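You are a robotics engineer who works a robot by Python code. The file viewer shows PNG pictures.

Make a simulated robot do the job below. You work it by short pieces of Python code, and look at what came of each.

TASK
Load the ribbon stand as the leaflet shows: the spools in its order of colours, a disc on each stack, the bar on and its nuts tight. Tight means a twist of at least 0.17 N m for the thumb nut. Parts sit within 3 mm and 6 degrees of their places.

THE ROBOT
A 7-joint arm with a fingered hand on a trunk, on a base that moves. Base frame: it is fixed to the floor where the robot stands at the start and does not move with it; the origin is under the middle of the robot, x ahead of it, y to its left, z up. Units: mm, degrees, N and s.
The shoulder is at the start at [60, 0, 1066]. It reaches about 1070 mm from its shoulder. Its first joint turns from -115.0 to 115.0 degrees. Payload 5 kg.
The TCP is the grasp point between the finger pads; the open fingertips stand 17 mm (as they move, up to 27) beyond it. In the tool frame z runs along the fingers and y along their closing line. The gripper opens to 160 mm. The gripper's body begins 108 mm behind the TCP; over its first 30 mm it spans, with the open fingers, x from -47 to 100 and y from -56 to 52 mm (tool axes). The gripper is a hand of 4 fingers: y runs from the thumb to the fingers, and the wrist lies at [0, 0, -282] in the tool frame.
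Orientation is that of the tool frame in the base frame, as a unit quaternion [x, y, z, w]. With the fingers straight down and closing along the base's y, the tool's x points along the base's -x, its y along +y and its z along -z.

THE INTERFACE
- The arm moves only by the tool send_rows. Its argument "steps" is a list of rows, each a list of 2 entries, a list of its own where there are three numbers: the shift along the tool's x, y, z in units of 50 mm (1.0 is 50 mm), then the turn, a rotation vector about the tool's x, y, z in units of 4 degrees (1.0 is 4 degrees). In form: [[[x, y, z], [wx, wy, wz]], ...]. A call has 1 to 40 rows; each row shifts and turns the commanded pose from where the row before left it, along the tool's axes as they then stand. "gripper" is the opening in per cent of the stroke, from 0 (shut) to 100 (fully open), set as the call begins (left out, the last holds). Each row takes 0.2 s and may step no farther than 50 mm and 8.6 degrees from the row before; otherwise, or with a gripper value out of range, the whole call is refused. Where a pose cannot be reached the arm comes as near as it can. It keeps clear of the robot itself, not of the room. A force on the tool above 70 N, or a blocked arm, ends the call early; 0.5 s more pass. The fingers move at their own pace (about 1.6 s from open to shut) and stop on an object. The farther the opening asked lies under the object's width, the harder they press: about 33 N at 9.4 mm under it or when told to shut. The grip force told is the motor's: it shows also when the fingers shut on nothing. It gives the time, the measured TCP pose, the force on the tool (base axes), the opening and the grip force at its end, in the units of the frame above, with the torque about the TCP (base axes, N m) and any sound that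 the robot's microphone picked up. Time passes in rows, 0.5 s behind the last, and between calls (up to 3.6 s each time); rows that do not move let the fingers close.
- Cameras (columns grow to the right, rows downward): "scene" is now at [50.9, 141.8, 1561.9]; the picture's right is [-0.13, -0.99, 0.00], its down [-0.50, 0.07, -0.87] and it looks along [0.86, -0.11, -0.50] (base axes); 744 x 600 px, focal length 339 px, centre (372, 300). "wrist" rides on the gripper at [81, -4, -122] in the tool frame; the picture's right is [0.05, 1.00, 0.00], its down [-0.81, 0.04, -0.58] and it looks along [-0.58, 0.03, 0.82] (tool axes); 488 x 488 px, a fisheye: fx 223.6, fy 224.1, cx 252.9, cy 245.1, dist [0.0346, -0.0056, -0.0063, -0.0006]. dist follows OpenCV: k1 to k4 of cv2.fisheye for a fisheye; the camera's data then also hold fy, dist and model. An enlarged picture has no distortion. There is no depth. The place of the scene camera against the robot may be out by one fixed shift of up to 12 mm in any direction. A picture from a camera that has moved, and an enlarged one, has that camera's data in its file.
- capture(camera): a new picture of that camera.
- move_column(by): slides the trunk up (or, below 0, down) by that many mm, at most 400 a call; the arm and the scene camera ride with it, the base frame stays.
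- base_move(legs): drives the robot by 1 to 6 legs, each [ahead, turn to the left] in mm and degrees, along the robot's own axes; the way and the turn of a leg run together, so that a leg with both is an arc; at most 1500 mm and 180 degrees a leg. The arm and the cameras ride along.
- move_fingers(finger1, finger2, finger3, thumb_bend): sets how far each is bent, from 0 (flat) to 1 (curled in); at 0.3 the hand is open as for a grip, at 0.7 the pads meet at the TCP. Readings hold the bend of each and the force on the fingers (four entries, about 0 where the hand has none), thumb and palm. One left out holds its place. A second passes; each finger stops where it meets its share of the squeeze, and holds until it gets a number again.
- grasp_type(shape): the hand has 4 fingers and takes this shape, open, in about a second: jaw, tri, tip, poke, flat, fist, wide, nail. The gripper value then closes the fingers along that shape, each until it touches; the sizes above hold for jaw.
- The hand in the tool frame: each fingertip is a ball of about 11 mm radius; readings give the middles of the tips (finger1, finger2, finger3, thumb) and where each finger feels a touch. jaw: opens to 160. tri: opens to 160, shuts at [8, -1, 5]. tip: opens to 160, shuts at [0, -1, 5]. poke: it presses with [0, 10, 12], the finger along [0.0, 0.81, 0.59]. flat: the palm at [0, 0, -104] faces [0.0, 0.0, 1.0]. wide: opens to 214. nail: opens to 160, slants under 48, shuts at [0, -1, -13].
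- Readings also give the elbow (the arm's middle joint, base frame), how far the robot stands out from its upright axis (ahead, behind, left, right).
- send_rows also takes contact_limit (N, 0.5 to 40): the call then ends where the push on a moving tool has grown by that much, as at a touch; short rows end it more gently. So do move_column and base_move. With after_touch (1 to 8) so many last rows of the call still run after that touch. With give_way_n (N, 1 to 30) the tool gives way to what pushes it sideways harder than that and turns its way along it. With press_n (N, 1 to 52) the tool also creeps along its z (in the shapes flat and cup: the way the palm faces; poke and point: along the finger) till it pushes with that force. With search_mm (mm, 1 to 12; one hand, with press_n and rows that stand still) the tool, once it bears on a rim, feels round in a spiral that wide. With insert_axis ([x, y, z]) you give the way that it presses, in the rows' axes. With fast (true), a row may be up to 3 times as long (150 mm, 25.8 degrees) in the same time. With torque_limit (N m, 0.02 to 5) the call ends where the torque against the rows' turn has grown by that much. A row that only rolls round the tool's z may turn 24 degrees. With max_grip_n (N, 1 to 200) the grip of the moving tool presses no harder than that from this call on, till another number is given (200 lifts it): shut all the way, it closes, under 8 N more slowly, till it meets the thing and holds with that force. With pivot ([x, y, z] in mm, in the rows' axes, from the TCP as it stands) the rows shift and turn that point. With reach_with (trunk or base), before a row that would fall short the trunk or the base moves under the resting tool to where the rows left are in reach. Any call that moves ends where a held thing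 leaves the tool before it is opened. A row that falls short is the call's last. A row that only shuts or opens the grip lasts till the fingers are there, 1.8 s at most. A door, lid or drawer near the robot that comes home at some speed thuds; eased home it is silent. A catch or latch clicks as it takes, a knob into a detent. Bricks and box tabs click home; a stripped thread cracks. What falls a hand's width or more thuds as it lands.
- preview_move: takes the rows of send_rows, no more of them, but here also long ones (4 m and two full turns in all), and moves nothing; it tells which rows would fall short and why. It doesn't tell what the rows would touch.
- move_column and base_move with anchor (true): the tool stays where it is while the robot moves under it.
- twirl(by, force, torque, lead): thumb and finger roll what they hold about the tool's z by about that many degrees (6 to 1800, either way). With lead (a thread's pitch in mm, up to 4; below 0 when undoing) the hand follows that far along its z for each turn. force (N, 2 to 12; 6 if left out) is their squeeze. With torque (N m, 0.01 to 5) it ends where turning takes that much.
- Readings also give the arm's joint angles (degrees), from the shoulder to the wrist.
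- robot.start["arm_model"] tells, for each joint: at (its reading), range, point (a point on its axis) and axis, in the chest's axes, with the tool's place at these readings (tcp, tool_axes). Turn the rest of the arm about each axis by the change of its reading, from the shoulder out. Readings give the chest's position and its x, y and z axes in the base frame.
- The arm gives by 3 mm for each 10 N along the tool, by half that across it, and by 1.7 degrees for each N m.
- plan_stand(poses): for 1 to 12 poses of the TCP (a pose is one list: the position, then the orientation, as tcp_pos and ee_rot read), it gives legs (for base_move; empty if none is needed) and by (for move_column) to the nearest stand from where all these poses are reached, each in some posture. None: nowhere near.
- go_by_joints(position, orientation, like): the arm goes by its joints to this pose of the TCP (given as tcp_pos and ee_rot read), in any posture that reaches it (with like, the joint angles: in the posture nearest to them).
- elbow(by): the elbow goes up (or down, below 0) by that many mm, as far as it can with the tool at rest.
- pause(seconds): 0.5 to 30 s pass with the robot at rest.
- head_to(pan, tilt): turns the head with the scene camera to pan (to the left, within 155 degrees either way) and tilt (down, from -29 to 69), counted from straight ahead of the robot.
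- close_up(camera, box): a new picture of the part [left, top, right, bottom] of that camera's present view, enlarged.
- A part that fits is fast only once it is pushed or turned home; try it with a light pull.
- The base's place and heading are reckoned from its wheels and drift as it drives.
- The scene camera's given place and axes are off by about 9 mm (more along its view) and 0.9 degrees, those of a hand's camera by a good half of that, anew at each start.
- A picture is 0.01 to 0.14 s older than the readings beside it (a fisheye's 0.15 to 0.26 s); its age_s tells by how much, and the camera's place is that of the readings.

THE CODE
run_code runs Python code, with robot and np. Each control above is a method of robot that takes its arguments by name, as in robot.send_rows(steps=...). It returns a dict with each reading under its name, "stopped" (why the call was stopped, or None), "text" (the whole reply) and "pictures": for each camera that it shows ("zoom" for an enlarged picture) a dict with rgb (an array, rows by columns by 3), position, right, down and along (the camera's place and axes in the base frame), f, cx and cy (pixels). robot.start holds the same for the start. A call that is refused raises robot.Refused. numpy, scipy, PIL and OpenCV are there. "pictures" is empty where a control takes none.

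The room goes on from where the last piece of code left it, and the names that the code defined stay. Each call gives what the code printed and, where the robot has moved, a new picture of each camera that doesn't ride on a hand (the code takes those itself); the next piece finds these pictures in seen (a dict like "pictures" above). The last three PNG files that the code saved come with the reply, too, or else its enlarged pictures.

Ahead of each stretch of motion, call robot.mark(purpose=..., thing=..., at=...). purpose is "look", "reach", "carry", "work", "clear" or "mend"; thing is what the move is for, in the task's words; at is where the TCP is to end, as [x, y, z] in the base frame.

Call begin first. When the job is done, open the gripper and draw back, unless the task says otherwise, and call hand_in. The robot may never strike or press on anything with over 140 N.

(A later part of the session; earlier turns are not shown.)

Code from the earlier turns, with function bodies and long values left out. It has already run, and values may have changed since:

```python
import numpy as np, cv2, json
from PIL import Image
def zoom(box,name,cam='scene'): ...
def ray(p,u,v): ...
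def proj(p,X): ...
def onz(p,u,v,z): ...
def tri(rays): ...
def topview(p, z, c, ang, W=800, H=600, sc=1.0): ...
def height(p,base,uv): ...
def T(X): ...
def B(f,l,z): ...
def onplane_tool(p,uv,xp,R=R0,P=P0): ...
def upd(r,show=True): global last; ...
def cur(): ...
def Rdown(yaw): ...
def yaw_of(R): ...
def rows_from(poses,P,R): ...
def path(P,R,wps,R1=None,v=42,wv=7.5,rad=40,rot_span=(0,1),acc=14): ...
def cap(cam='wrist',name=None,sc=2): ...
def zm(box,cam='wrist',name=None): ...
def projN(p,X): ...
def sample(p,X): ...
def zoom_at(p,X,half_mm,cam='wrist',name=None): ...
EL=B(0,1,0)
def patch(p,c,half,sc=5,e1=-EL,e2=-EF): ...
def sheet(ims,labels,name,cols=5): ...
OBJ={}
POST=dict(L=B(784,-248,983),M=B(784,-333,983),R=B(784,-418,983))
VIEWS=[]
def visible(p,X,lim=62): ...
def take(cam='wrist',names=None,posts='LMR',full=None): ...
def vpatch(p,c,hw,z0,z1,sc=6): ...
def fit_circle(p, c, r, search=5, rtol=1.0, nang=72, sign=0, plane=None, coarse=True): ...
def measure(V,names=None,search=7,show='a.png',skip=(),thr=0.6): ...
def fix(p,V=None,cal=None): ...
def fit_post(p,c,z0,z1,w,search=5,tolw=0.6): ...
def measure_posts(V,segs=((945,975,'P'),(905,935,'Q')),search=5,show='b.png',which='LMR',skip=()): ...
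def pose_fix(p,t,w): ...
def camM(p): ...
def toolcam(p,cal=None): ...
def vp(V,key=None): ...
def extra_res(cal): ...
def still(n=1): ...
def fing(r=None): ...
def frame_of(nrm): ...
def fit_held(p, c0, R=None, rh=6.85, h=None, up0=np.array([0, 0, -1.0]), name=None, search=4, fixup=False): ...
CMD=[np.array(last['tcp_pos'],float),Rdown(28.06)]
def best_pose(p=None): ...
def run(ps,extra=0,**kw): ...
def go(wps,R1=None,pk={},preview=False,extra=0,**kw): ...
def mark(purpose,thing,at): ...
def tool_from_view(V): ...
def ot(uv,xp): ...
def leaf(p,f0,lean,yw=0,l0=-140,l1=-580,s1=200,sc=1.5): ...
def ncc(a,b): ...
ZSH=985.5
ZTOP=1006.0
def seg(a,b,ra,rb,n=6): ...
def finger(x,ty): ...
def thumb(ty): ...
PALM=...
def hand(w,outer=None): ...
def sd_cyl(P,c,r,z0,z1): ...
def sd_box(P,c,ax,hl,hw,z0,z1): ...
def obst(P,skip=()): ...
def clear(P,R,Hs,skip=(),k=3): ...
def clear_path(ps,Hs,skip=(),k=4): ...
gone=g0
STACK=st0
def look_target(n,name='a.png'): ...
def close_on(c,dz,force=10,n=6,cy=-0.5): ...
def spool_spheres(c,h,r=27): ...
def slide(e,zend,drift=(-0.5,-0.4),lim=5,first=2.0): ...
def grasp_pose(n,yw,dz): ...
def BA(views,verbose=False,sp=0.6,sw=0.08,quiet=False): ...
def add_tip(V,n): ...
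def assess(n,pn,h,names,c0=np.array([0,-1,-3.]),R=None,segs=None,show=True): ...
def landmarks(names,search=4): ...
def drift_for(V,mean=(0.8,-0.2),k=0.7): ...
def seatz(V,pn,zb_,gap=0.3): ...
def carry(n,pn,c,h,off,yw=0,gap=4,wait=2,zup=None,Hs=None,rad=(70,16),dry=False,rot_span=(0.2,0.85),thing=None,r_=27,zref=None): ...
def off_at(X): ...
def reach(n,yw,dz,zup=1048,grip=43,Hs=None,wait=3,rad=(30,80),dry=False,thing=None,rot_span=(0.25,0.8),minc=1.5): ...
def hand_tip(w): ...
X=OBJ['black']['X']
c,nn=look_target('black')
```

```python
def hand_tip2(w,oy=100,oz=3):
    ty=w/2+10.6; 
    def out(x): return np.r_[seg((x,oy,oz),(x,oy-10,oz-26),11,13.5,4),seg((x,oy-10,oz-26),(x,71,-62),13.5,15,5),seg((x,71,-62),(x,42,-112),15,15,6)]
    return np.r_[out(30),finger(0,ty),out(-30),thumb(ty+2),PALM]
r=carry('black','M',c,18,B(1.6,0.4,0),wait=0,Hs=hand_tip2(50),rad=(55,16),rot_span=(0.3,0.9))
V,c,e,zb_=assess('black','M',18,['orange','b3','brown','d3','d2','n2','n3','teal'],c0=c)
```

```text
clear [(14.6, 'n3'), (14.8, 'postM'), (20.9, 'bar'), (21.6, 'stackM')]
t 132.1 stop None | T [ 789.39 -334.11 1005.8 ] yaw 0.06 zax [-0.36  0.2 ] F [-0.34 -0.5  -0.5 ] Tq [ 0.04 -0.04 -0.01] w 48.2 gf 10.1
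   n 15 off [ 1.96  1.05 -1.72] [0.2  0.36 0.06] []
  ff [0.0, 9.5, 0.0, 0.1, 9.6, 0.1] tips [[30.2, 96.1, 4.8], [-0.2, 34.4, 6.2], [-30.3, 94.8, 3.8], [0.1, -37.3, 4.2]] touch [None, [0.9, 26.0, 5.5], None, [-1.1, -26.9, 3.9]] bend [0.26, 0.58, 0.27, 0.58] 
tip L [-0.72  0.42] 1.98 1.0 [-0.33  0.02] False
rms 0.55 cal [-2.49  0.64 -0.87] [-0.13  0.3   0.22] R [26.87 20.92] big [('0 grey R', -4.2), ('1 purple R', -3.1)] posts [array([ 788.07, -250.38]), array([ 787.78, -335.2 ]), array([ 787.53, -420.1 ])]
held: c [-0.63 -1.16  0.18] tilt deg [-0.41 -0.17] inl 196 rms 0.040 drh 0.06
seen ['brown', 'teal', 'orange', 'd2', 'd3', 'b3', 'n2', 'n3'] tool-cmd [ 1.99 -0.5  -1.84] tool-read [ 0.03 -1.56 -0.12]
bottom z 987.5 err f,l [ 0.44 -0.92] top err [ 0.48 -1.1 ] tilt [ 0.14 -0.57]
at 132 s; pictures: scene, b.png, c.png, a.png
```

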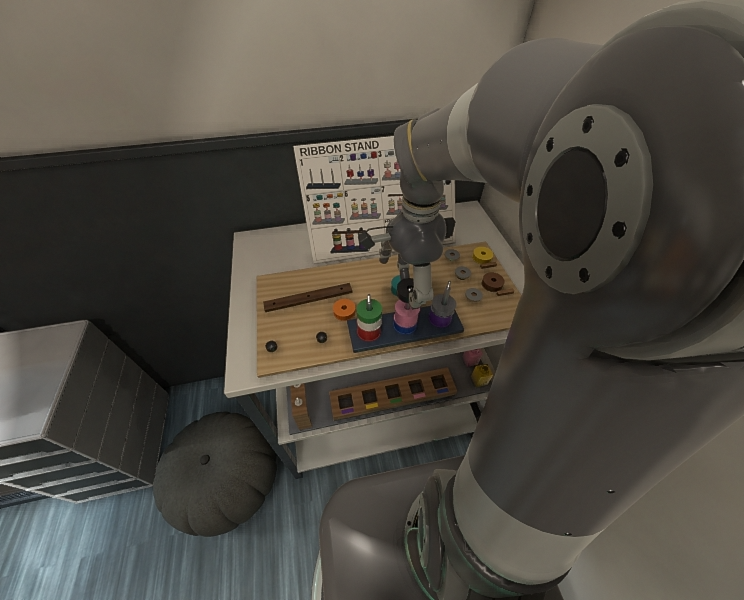

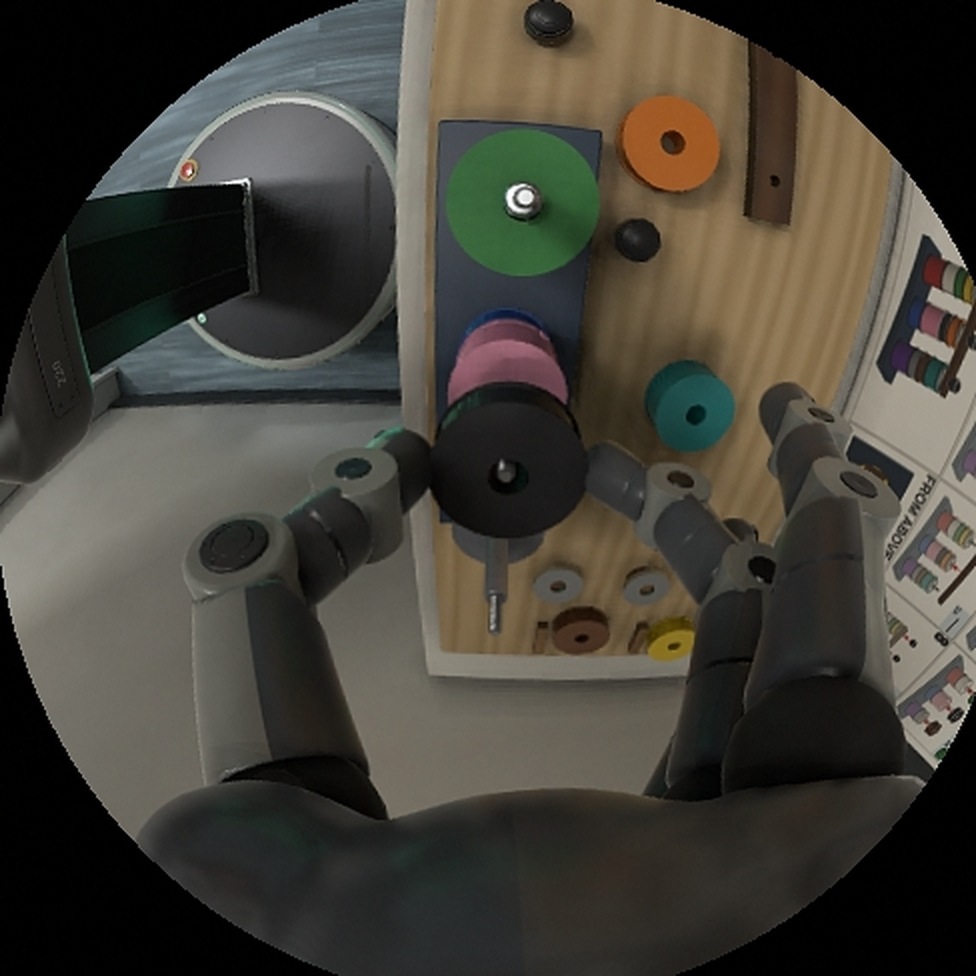

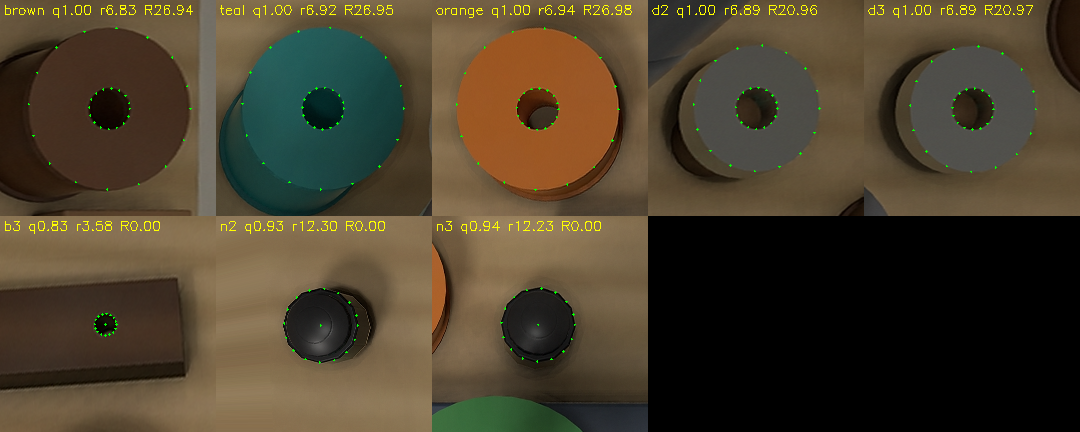

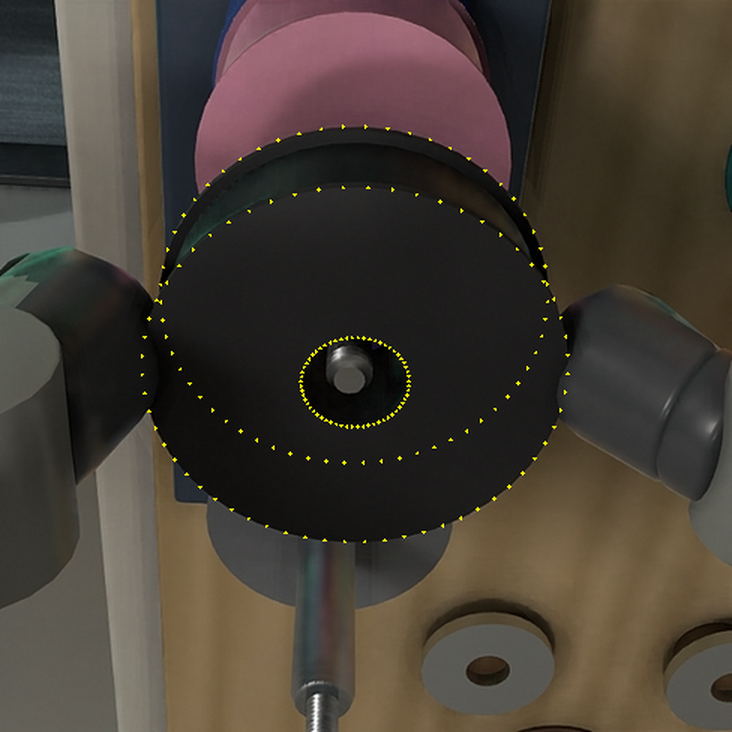

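```python
r=slide(B(0.6,-0.9,0),seatz(V,'M',zb_,0.5),drift=drift_for(V,(1.6,0.3)),first=0.8)
w=cap('wrist','b.png'); z=zoom_at(toolcam(w),[0,0,2],44); c,nn=fit_held(toolcam(z),c,h=18,name='a.png')
```

```text
t 134.8 stop None | T [ 788.88 -332.55  963.  ] yaw 0.06 zax [-0.36  0.2 ] F [0.95 0.32 0.1 ] Tq [0.   0.02 0.01] w 48.2 gf 9.9
   off [ 1.93  1.96 -0.52]
  ff [0.1, 9.6, 0.0, 0.1, 9.7, 0.0] tips [[30.2, 96.1, 4.8], [-0.2, 34.4, 6.2], [-30.3, 94.8, 3.8], [0.1, -37.3, 4.2]] touch [None, [0.2, 25.5, 6.3], None, [-1.2, -27.2, 4.1]] bend [0.26, 0.58, 0.27, 0.58] 
held: c [-1.22  0.54 -2.2 ] tilt deg [-2.67 -2.07] inl 91 rms 0.073 drh -0.10
at 135 s; pictures: scene, b.png, a.png
```

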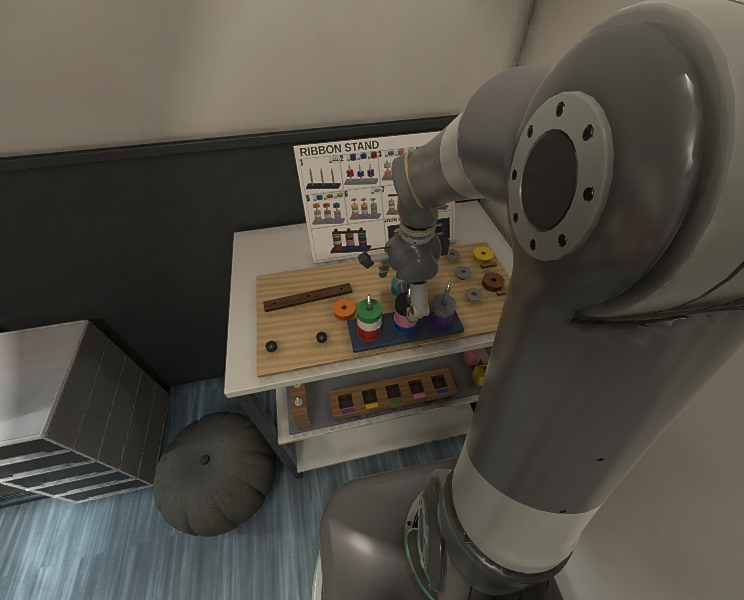

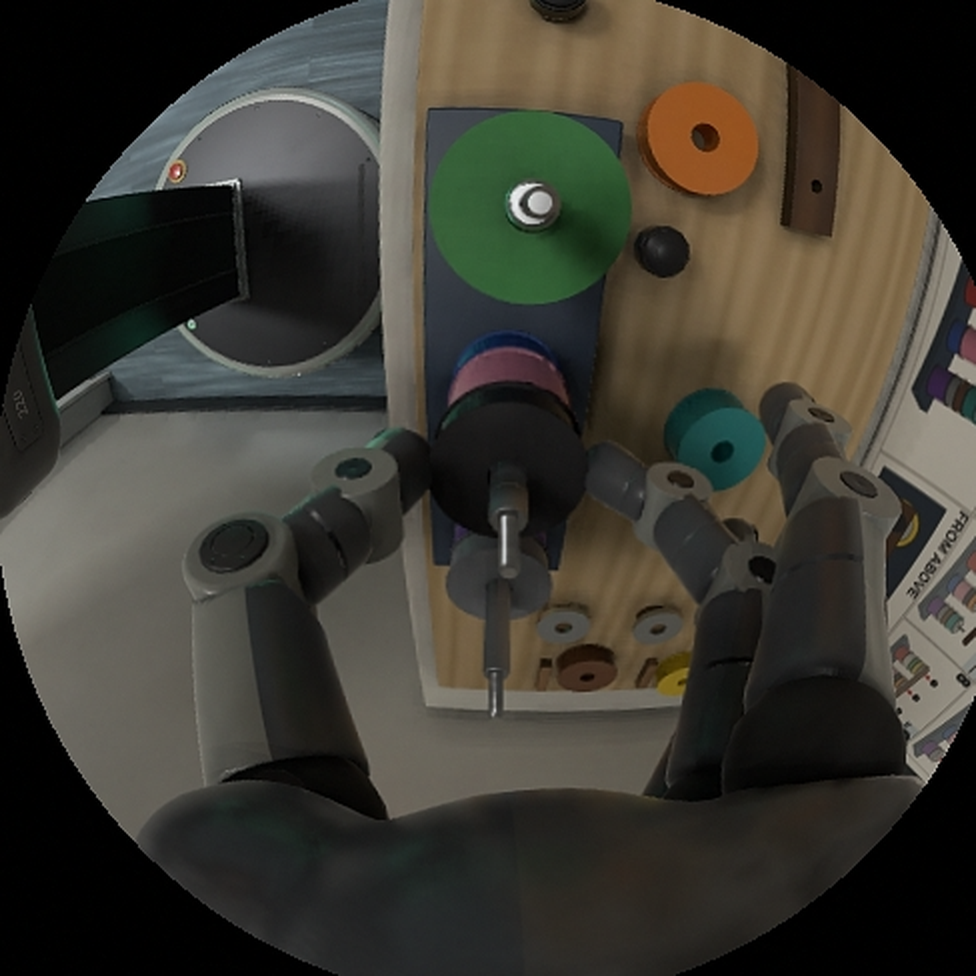

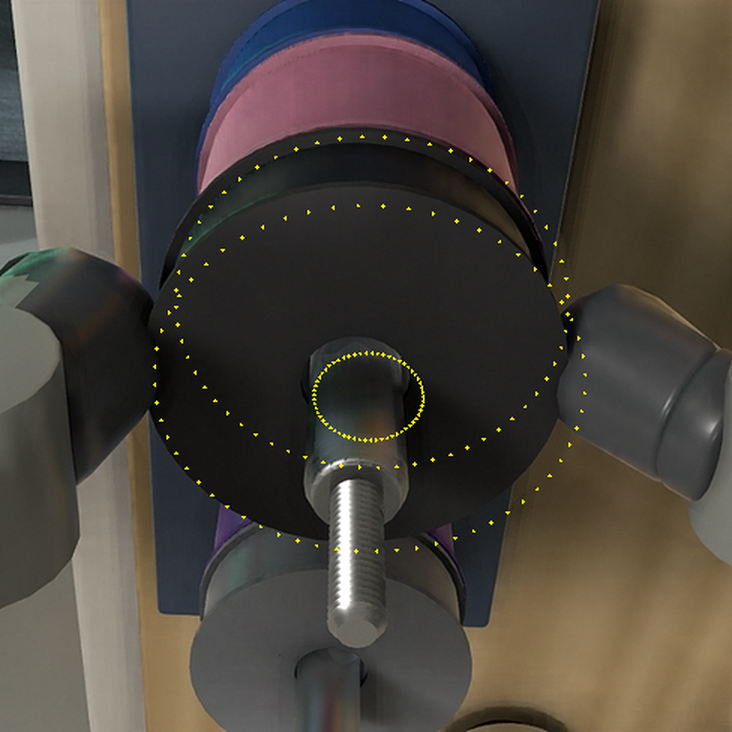

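```python
STACK['M']+=18
zB=zoom_at(fix(w),B(900,-590,874),110); 
Image.fromarray(patch(fix(zB),B(900,-580,873.7),120,4)).save('a.png')
X=OBJ['brown']['X']
for lab,Hs in (('out',hand_tip(66)),('in',np.r_[hand_tip2(50,95,4.5),hand_tip2(50,108,-3)])):
    out=[]
    for yw in list(range(-60,-25,5))+list(range(60,105,5)):
        R=Rdown(yw); out.append((yw,clear(X+R[:,1]+[0,0,0.5],R,Hs,('brown','board'),1)[0]))
    print(lab,out)
```

```text
out [(-60, (-13.3, 'wall')), (-55, (-9.8, 'wall')), (-50, (-5.4, 'wall')), (-45, (-0.1, 'wall')), (-40, (3.9, 'block0')), (-35, (1.8, 'block0')), (-30, (-1.1, 'block1')), (60, (1.0, 'd2')), (65, (2.4, 'd2')), (70, (4.6, 'd2')), (75, (7.4, 'd2')), (80, (10.7, 'd2')), (85, (8.2, 'd3')), (90, (4.7, 'd3')), (95, (1.7, 'd3')), (100, (-0.8, 'd3'))]
in [(-60, (-2.0, 'wall')), (-55, (0.9, 'wall')), (-50, (1.0, 'yellow')), (-45, (-6.3, 'yellow')), (-40, (-14.8, 'yellow')), (-35, (-14.8, 'yellow')), (-30, (-14.8, 'yellow')), (60, (-5.5, 'd2')), (65, (-9.2, 'd2')), (70, (-10.2, 'd2')), (75, (-9.4, 'd2')), (80, (-6.0, 'd2')), (85, (-0.8, 'd2')), (90, (-2.6, 'd3')), (95, (-4.7, 'd3')), (100, (-4.7, 'd3'))]
at 135 s; pictures: a.png
```

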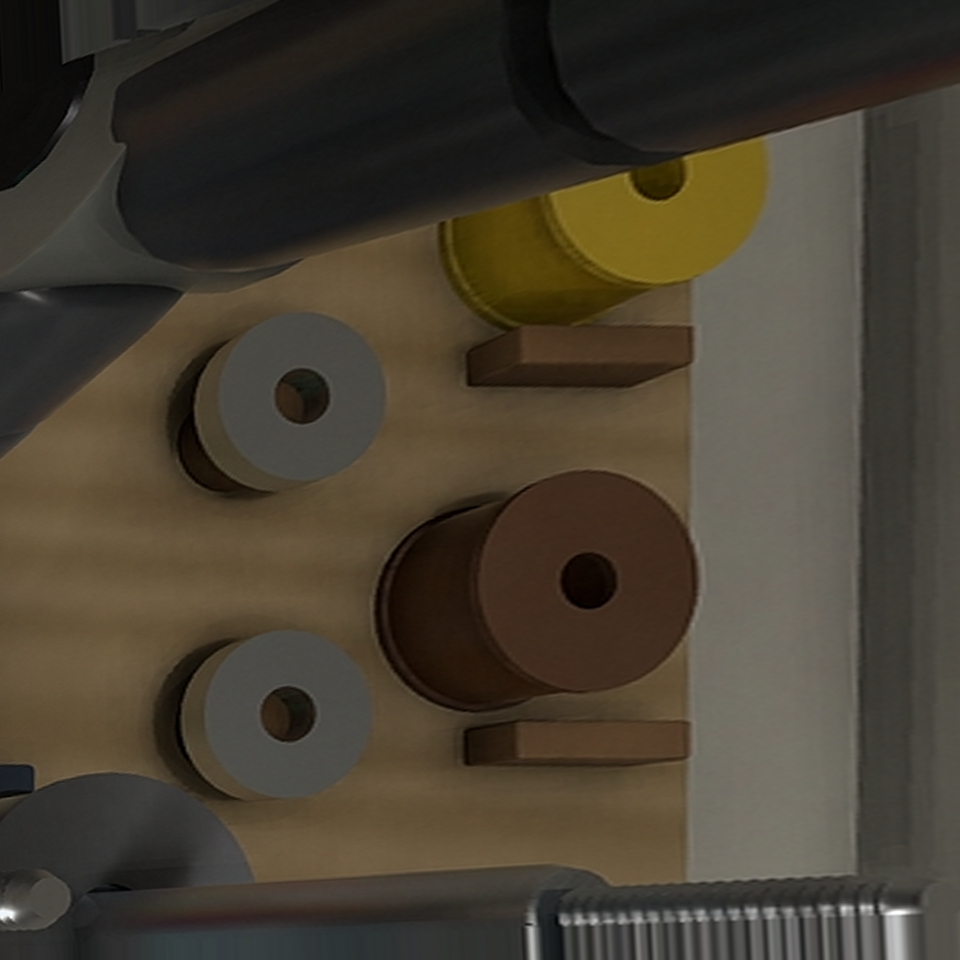

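```python
BLOCKF=[933.5,835]; BLOCKL=-613
_obst=obst
def obst(P,skip=()):
    D=_obst(P,skip); D['wall']=P@EL+730; return D
ps=reach('brown',80,-2.0,grip=42,rad=(30,80),Hs=hand_tip(67),dry=True,rot_span=(0.12,0.8))
r=reach('brown',80,-2.0,grip=42,rad=(30,80),Hs=hand_tip(67),wait=2,rot_span=(0.12,0.8)); fing()
c,nn=look_target('brown')
```

```text
clear [(1.0, 'board'), (4.8, 'stackM'), (5.5, 'brown'), (11.1, 'd3')] 18
every row is in reach
fingertips at the last pose, as now bent (base frame): [[989.0, 77.0, 877.0], [1042.0, 33.0, 876.0], [1044.0, 101.0, 878.0], [1071.0, -32.0, 879.0]]
clear [(1.0, 'board'), (4.8, 'stackM'), (5.5, 'brown'), (11.1, 'd3')] 18
Traceback (most recent call last):
  File "code69", line 7, in <module>
    r=reach('brown',80,-2.0,grip=42,rad=(30,80),Hs=hand_tip(67),wait=2,rot_span=(0.12,0.8)); fing()
  File "code53", line 11, in reach
    assert cl[0][0]>minc
           ^^^^^^^^^^^^^
AssertionError
at 135 s; pictures: scene
```

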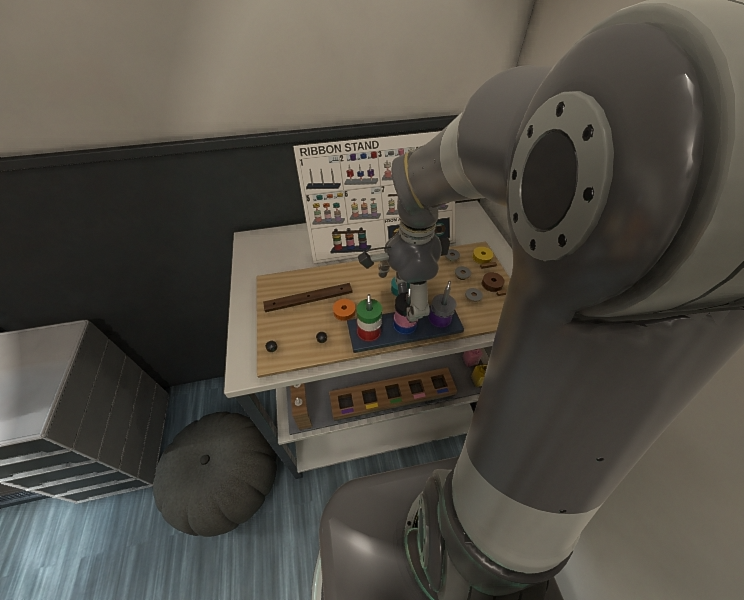

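```python
r=reach('brown',80,-13.0,grip=42,rad=(30,80),Hs=hand_tip(67),wait=2,rot_span=(0.12,0.85)); fing()
c,nn=look_target('brown')
landmarks(['brown','yellow','d1','d2','d3'])
```

```text
clear [(4.8, 'stackM'), (7.6, 'brown'), (12.0, 'board'), (14.4, 'd3')] 17
t 140.0 stop None | T [ 871.61 -595.47  893.  ] yaw 79.97 zax [-0.17  0.19] F [ 0.36 -0.    0.3 ] Tq [ 0.02 -0.02  0.03] w 66.4 gf 0.1
   n 20 off [-0.45 -0.22 -0.55] [ 0.19  0.17 -0.03] []
  ff [0.1, 0.1, 0.0, 0.1, 0.1, 0.0] tips [[30.3, 124.3, -15.1], [0.2, 44.2, 6.3], [-29.2, 122.7, -11.9], [-0.1, -46.1, 4.1]] touch None bend [0.02, 0.53, 0.03, 0.53] 
held: c [-2.37 -1.99 12.54] tilt deg [-0.14  0.01] inl 218 rms 0.045 drh 0.06
['brown', 'yellow', 'd1', 'd3']
at 140 s; pictures: scene, b.png, a.png
```

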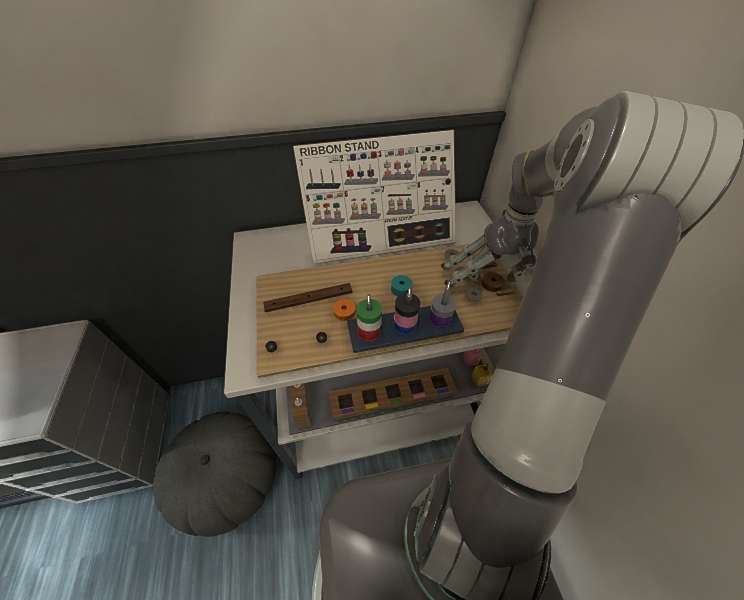

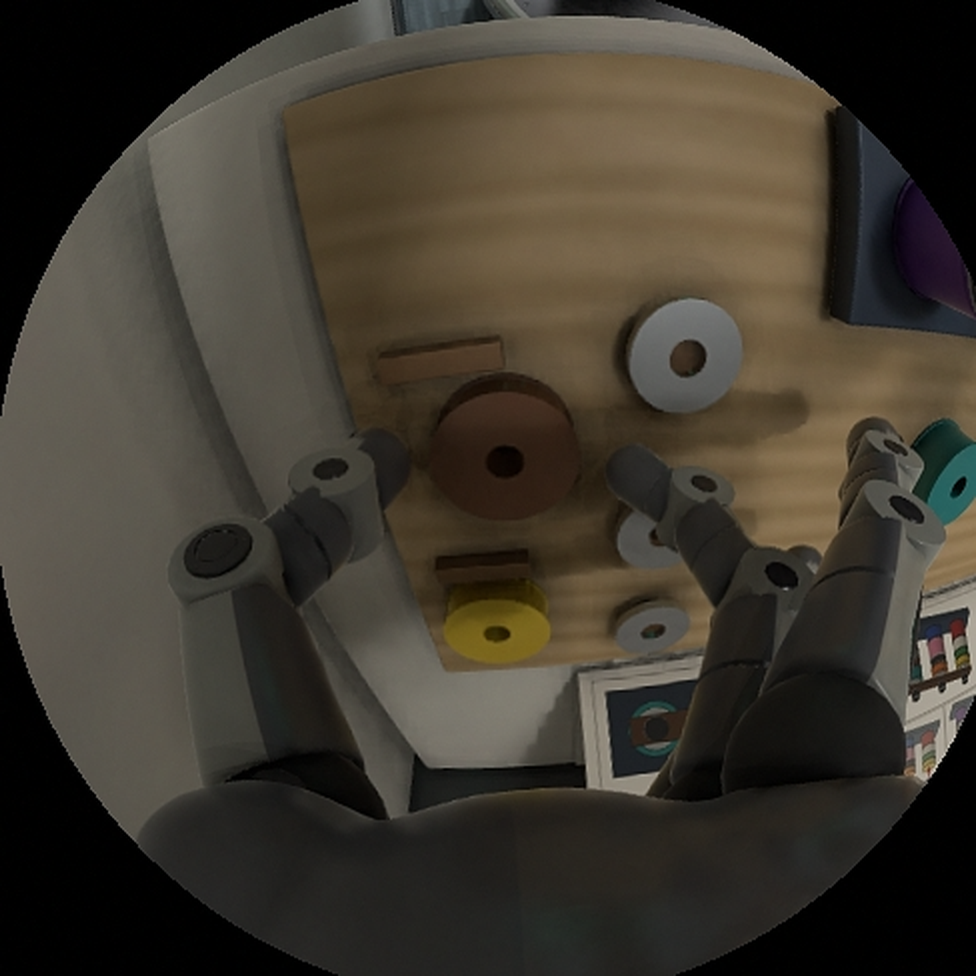

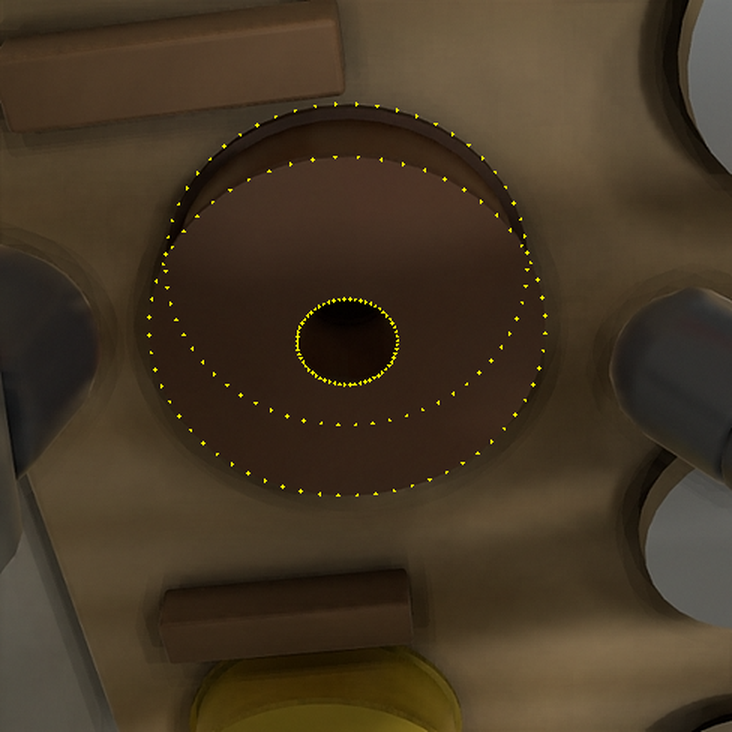

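```python
VIEWS[-1]['sp']=1.0
P=CMD[0]+CMD[1]@np.array([c[0]+0.3,c[1]+1.0,c[2]-1.0]); R=CMD[1].copy(); P0_=CMD[0].copy()
r=run([(P0_+(P-P0_)*[0.8,0.8,0.45],R),(P0_+(P-P0_)*[1,1,0.85],R),(P,R)]); fing()
r=upd(robot.move_fingers(finger2=0.7,thumb_bend=0.7)); fing()
c,nn=look_target('brown')
```

```text
t 140.9 stop None | T [ 874.66 -597.56  880.6 ] yaw 79.97 zax [-0.17  0.19] F [0.11 0.17 0.6 ] Tq [-0.    0.01  0.02] w 66.4 gf 0.0
   n 3 off [ 0.74 -0.97 -1.41] [ 0.19  0.17 -0.03] []
  ff [0.0, 0.0, 0.0, 0.0, 0.1, 0.0] tips [[30.3, 124.3, -15.1], [0.2, 44.2, 6.3], [-29.2, 122.7, -11.9], [-0.1, -46.1, 4.1]] touch None bend [0.02, 0.53, 0.03, 0.53] 
t 142.2 stop None | T [ 874.39 -597.25  883.2 ] yaw 80.09 zax [-0.15 -0.06] F [ 0.21 -0.75  5.9 ] Tq [ 0.02 -0.02  0.02] w 150.2 gf 4.0
  ff [0.1, 5.2, 0.0, 0.0, 3.5, 0.0] tips [[30.3, 124.3, -15.1], [0.3, 37.0, 8.7], [-29.2, 122.7, -11.9], [0.2, -36.5, 8.0]] touch [None, [-0.5, 33.6, 17.0], None, [-0.7, -32.3, 12.7]] bend [0.02, 0.56, 0.03, 0.62] 
held: c [0.66 0.29 2.4 ] tilt deg [-0.24 -0.26] inl 208 rms 0.040 drh 0.06
at 142 s; pictures: scene, b.png, a.png
```

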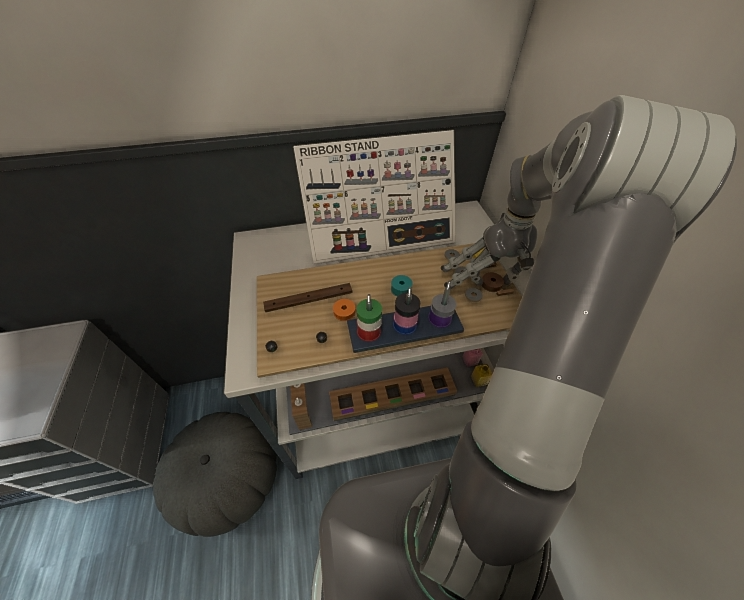

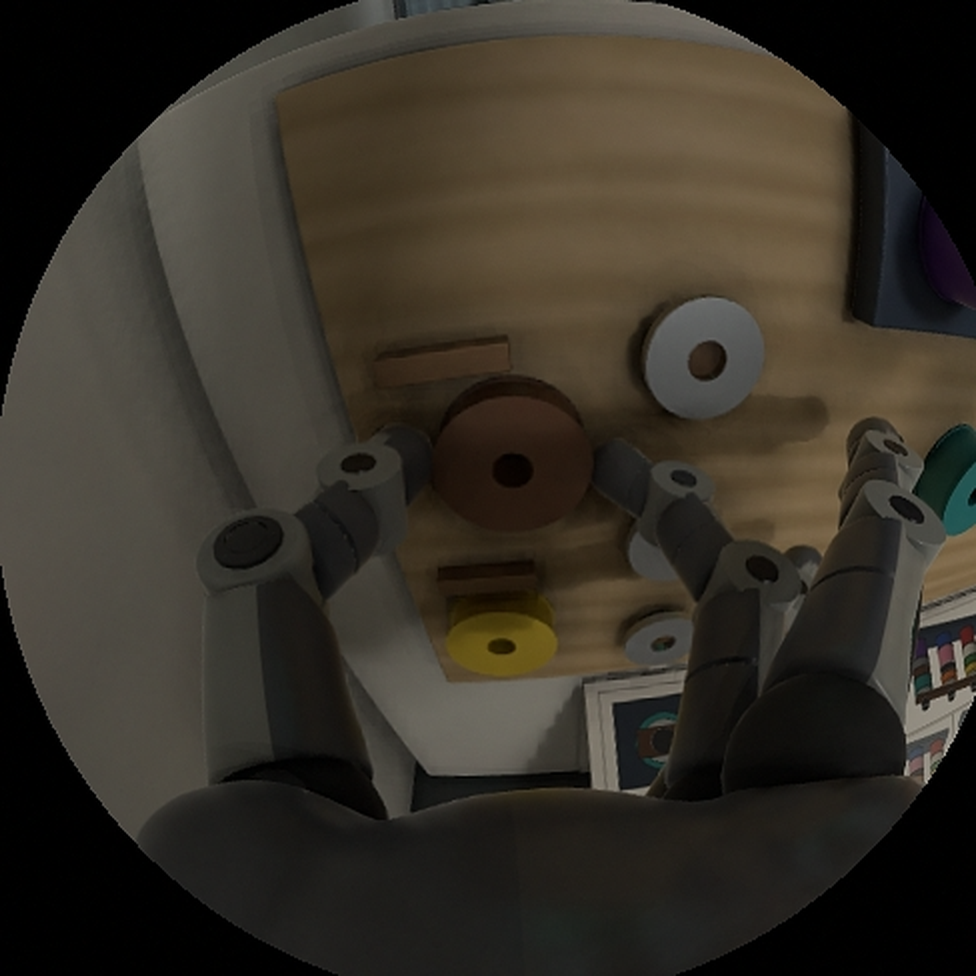

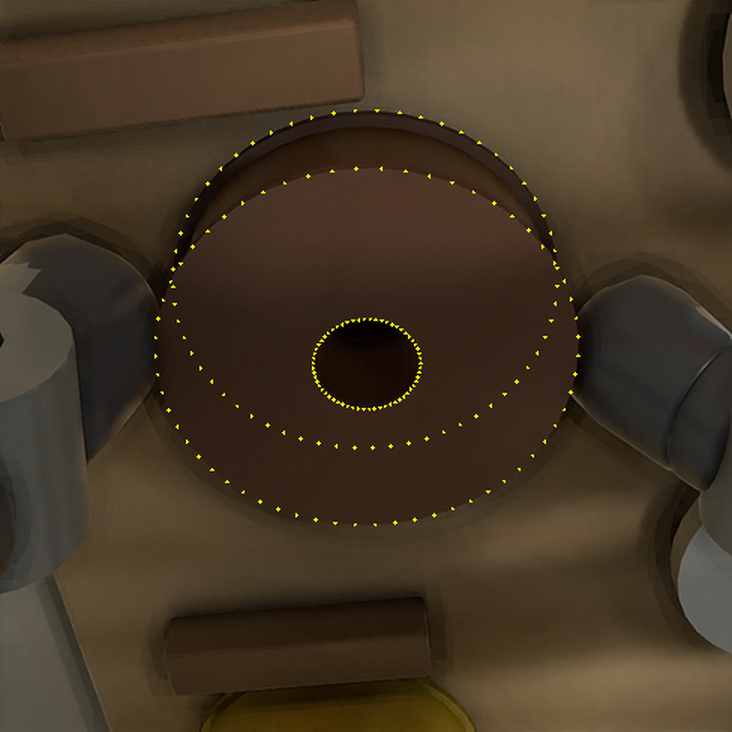

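```python
r=run([(CMD[0]+[0,0,3.0],CMD[1].copy())],extra=3); fing()
c,nn=look_target('brown')
```

```text
t 143.1 stop None | T [ 874.79 -596.32  884.8 ] yaw 80.09 zax [-0.17  0.19] F [ 0.08 -0.42  1.7 ] Tq [0.03 0.01 0.  ] w 148.6 gf 3.0
   n 4 off [ 0.87  0.27 -0.21] [0.19 0.17 0.09] []
  ff [0.0, 3.2, 0.0, 0.0, 3.6, 0.1] tips [[30.3, 124.3, -15.1], [-0.5, 38.1, 10.0], [-30.1, 122.0, -13.0], [-0.2, -34.7, 7.4]] touch [None, [0.7, 31.2, 12.1], None, [-0.5, -25.5, 9.7]] bend [0.02, 0.55, 0.03, 0.63] 
held: c [0.65 2.07 3.53] tilt deg [-0.08  0.62] inl 203 rms 0.047 drh 0.06
at 143 s; pictures: scene, b.png, a.png
```

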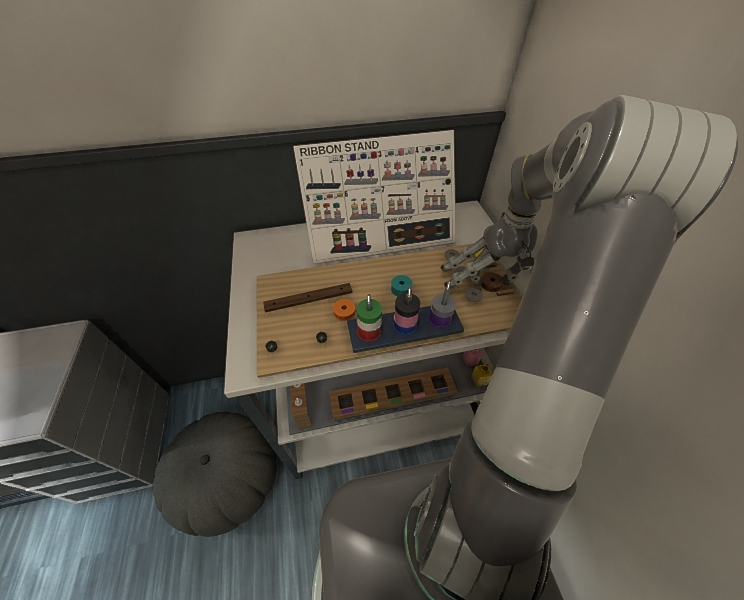

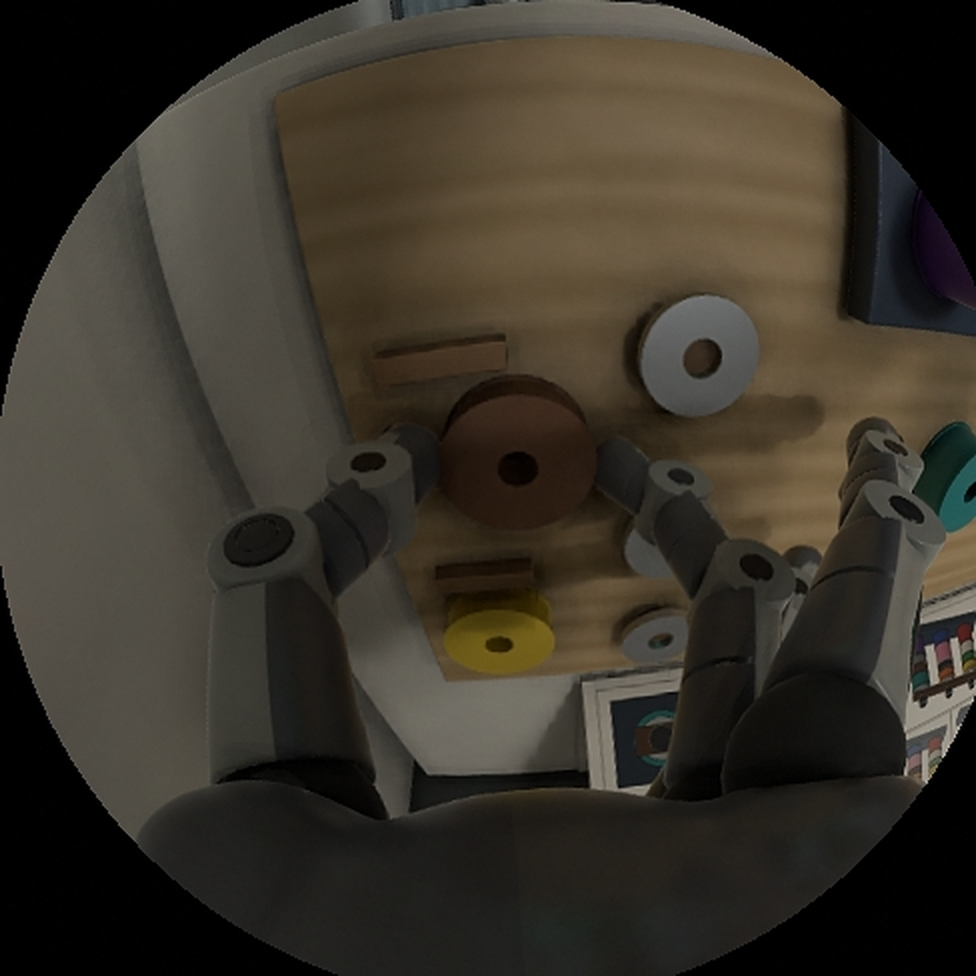

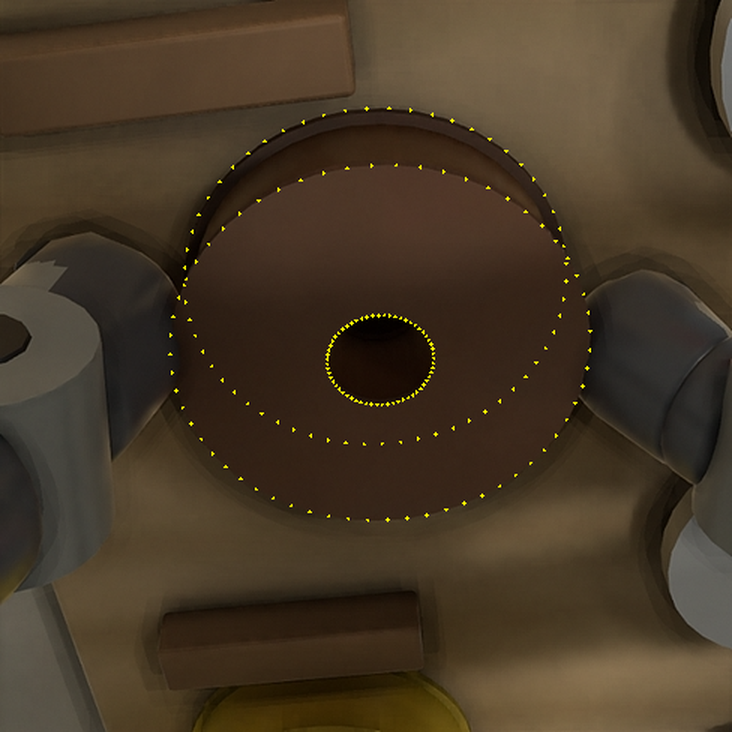

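```python
def carry(n,pn,c,h,off,yw=0,gap=4,wait=2,zup=None,Hs=None,rad=(70,16),dry=False,rot_span=(0.2,0.85),thing=None,r_=27,zref=None,v=42,acc=12,Rend=None):
    R=Rdown(yw) if Rend is None else Rend; low=c[2]+h
    E=POST[pn]-R@np.array([c[0],c[1],0])-off; E[2]=(ZSH if zref is None else zref)+gap+low-off[2]
    zup=zup or ZTOP+max(low,17)+30; P=CMD[0]; z0=max(ZTOP+low+8,E[2]+2)
    ps=path(P,CMD[1],[[P[0],P[1],zup],[E[0],E[1],zup],[E[0],E[1],z0]],R,rad=list(rad),rot_span=rot_span,acc=acc,wv=8.4,v=v)
    ps+=[(np.array([E[0],E[1],z0+(E[2]-z0)*f]),R) for f in ((0.35,0.7,0.92,1,1) if z0-E[2]>6 else (1,1))]
    Hs=np.r_[hand(52,17) if Hs is None else Hs,spool_spheres(c,h,r_)]
    cl=clear_path(ps[1:],Hs,(n,'board')); print('clear',cl)
    if dry: print(robot.preview_move(steps=rows_from(ps,*CMD))['text'][:200]); return ps
    assert cl[0][0]>1.5
    ps=[(CMD[0].copy(),CMD[1].copy())]*wait+ps
    mark('carry',thing or '%s spool onto the %s post'%(n,dict(L='left',M='middle',R='right')[pn]),[E[0],E[1],STACK[pn]+low])
    r=run(ps); fing(); gone.add(n); return r
r=carry('brown','R',c,18,B(1.2,0.3,-0.5),gap=26,wait=0,Hs=hand_tip(50),rad=(45,16),rot_span=(0.1,0.9),acc=9)
V,c,e,zb_=assess('brown','R',18,['teal','n3','d2','d1','yellow','d3'],c0=c)
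```

```text
clear [(6.8, 'block1'), (18.7, 'postR'), (19.3, 'd3'), (19.6, 'd2')]
t 147.0 stop None | T [ 785.86 -419.8  1035.4 ] yaw -0.09 zax [-0.15  0.05] F [-0.2  -0.11  0.1 ] Tq [-0.    0.01 -0.03] w 148.1 gf 2.7
   n 18 off [1.61 1.25 1.87] [ 0.05  0.15 -0.09] []
  ff [0.1, 3.1, 0.0, 0.0, 2.9, 0.1] tips [[30.3, 124.3, -15.1], [-0.1, 39.3, 11.2], [-30.2, 123.4, -12.9], [0.2, -35.1, 8.1]] touch [None, [-0.3, 29.7, 9.9], None, [-0.2, -22.9, 9.6]] bend [0.02, 0.55, 0.02, 0.64] 
tip M [ 0.44 -0.28] 1.96 1.0 [ 0.46 -0.19] True
rms 0.55 cal [-2.42  0.57 -1.  ] [-0.15  0.31  0.18] R [26.88 20.92] big [('0 grey R', -4.2), ('1 purple R', -3.0)] posts [array([ 788.15, -250.32]), array([ 787.94, -335.21]), array([ 787.73, -420.09])]
held: c [0.64 3.06 4.13] tilt deg [-0.13  1.3 ] inl 209 rms 0.041 drh 0.08
seen ['teal', 'd1', 'n3'] tool-cmd [1.91 0.66 0.45] tool-read [ 0.3  -0.6  -1.42]
bottom z 1011.9 err f,l [1.03 0.37] top err [1.49 0.33] tilt [ 1.45 -0.13]
at 147 s; pictures: scene, b.png, c.png, a.png
```

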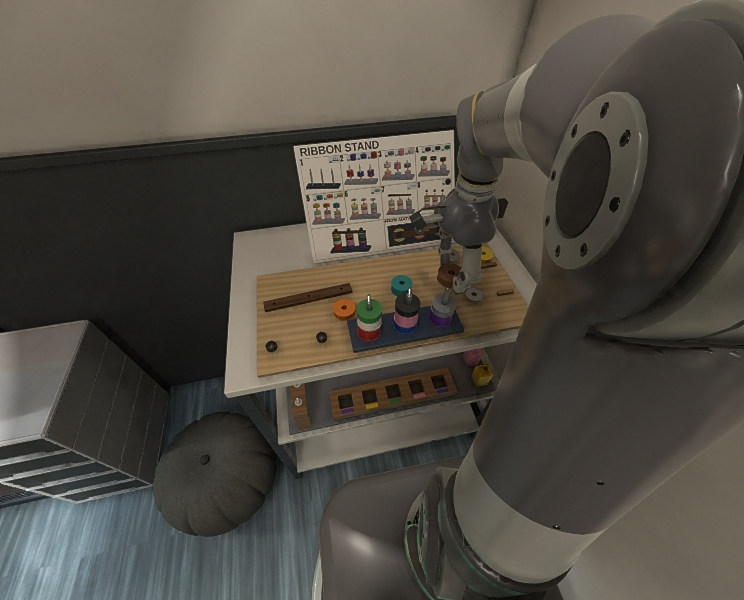

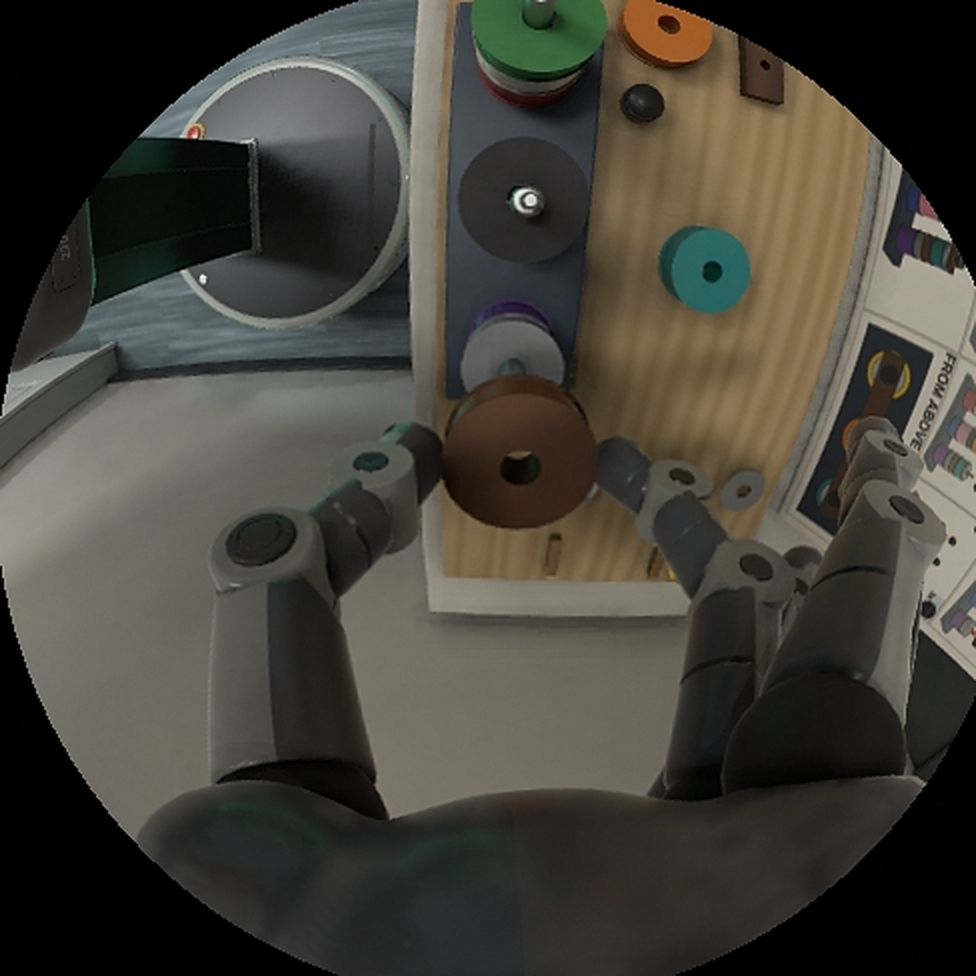

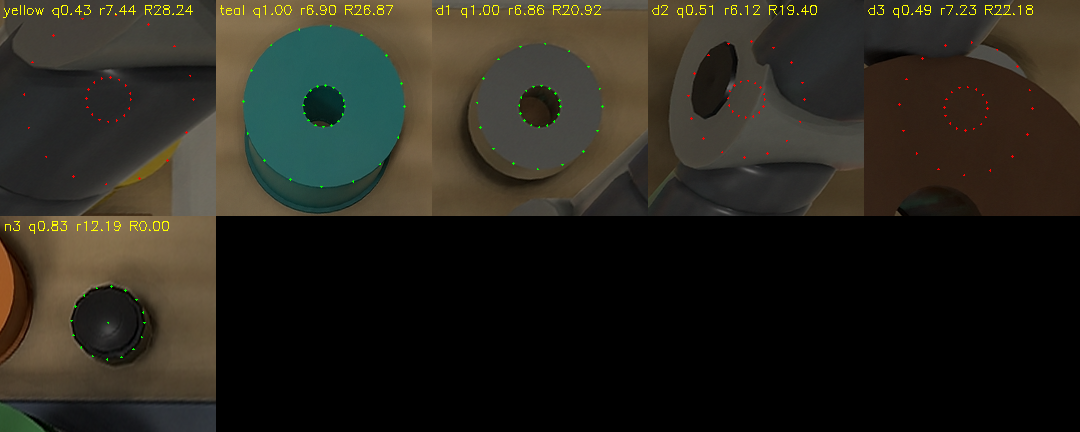

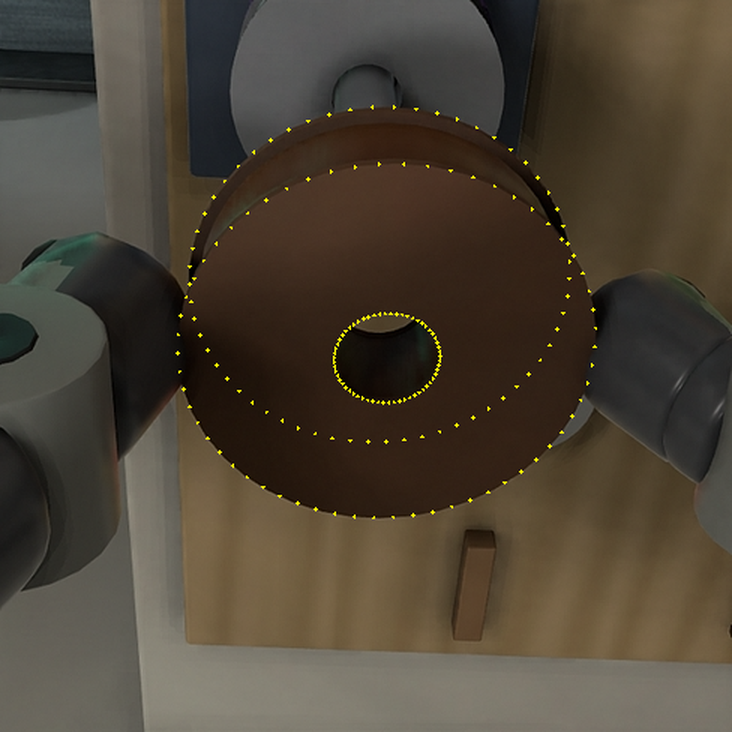

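```python
A=CMD[0]-B(1.25,0.35,0); dz=zb_-(ZSH+3); R=CMD[1].copy()
r=run([(A-[0,0,dz*f],R) for f in (0.2,0.6,0.92,1,1)]); fing()
def stud_in_hole(h,c0,R_=None,ztip=None,name='a.png',rh=6.85):
    w=cap(); z=zoom_at(toolcam(w),[0,0,2],44); c,nn=fit_held(toolcam(z),c0,h=h,R=R_,name=name,rh=rh)
    return w,z,c,nn
w,z,c,nn=stud_in_hole(18,c)
P,Rt=best_pose(w); zt=CMD[0][2]+0.3-ZTOP
zz_=toolcam(zoom_at(toolcam(w),[c[0],c[1],zt],10))
cc,rr,q_,e_=fit_circle(zz_,[c[0],c[1],zt],1.97,2.5,0.15,plane=(np.array([1.,0,0]),np.array([0,1.,0]))); print('stud in tool',cc,rr,q_)
mid=c-9*nn; print('err f,l',T(Rt@(mid-cc))[:2])
```

```text
t 148.1 stop None | T [ 784.11 -420.42 1010.  ] yaw -0.09 zax [-0.15  0.05] F [0.83 0.16 0.4 ] Tq [0.   0.02 0.01] w 148.1 gf 2.9
   n 5 off [ 1.1   0.98 -0.17] [ 0.05  0.15 -0.09] []
  ff [0.1, 3.0, 0.0, 0.2, 2.9, 0.1] tips [[30.3, 124.3, -15.1], [-0.1, 39.3, 11.2], [-30.2, 123.4, -12.9], [0.2, -35.1, 8.1]] touch [None, [-0.2, 29.7, 10.0], None, [-0.9, -23.2, 8.9]] bend [0.02, 0.55, 0.02, 0.64] 
held: c [0.67 3.03 4.12] tilt deg [-0.18  1.27] inl 210 rms 0.037 drh 0.07
stud in tool [0.88 3.51 4.47] 1.9851821609917097 0.875
err f,l [-0.7  -0.18]
at 148 s; pictures: scene, a.png
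```

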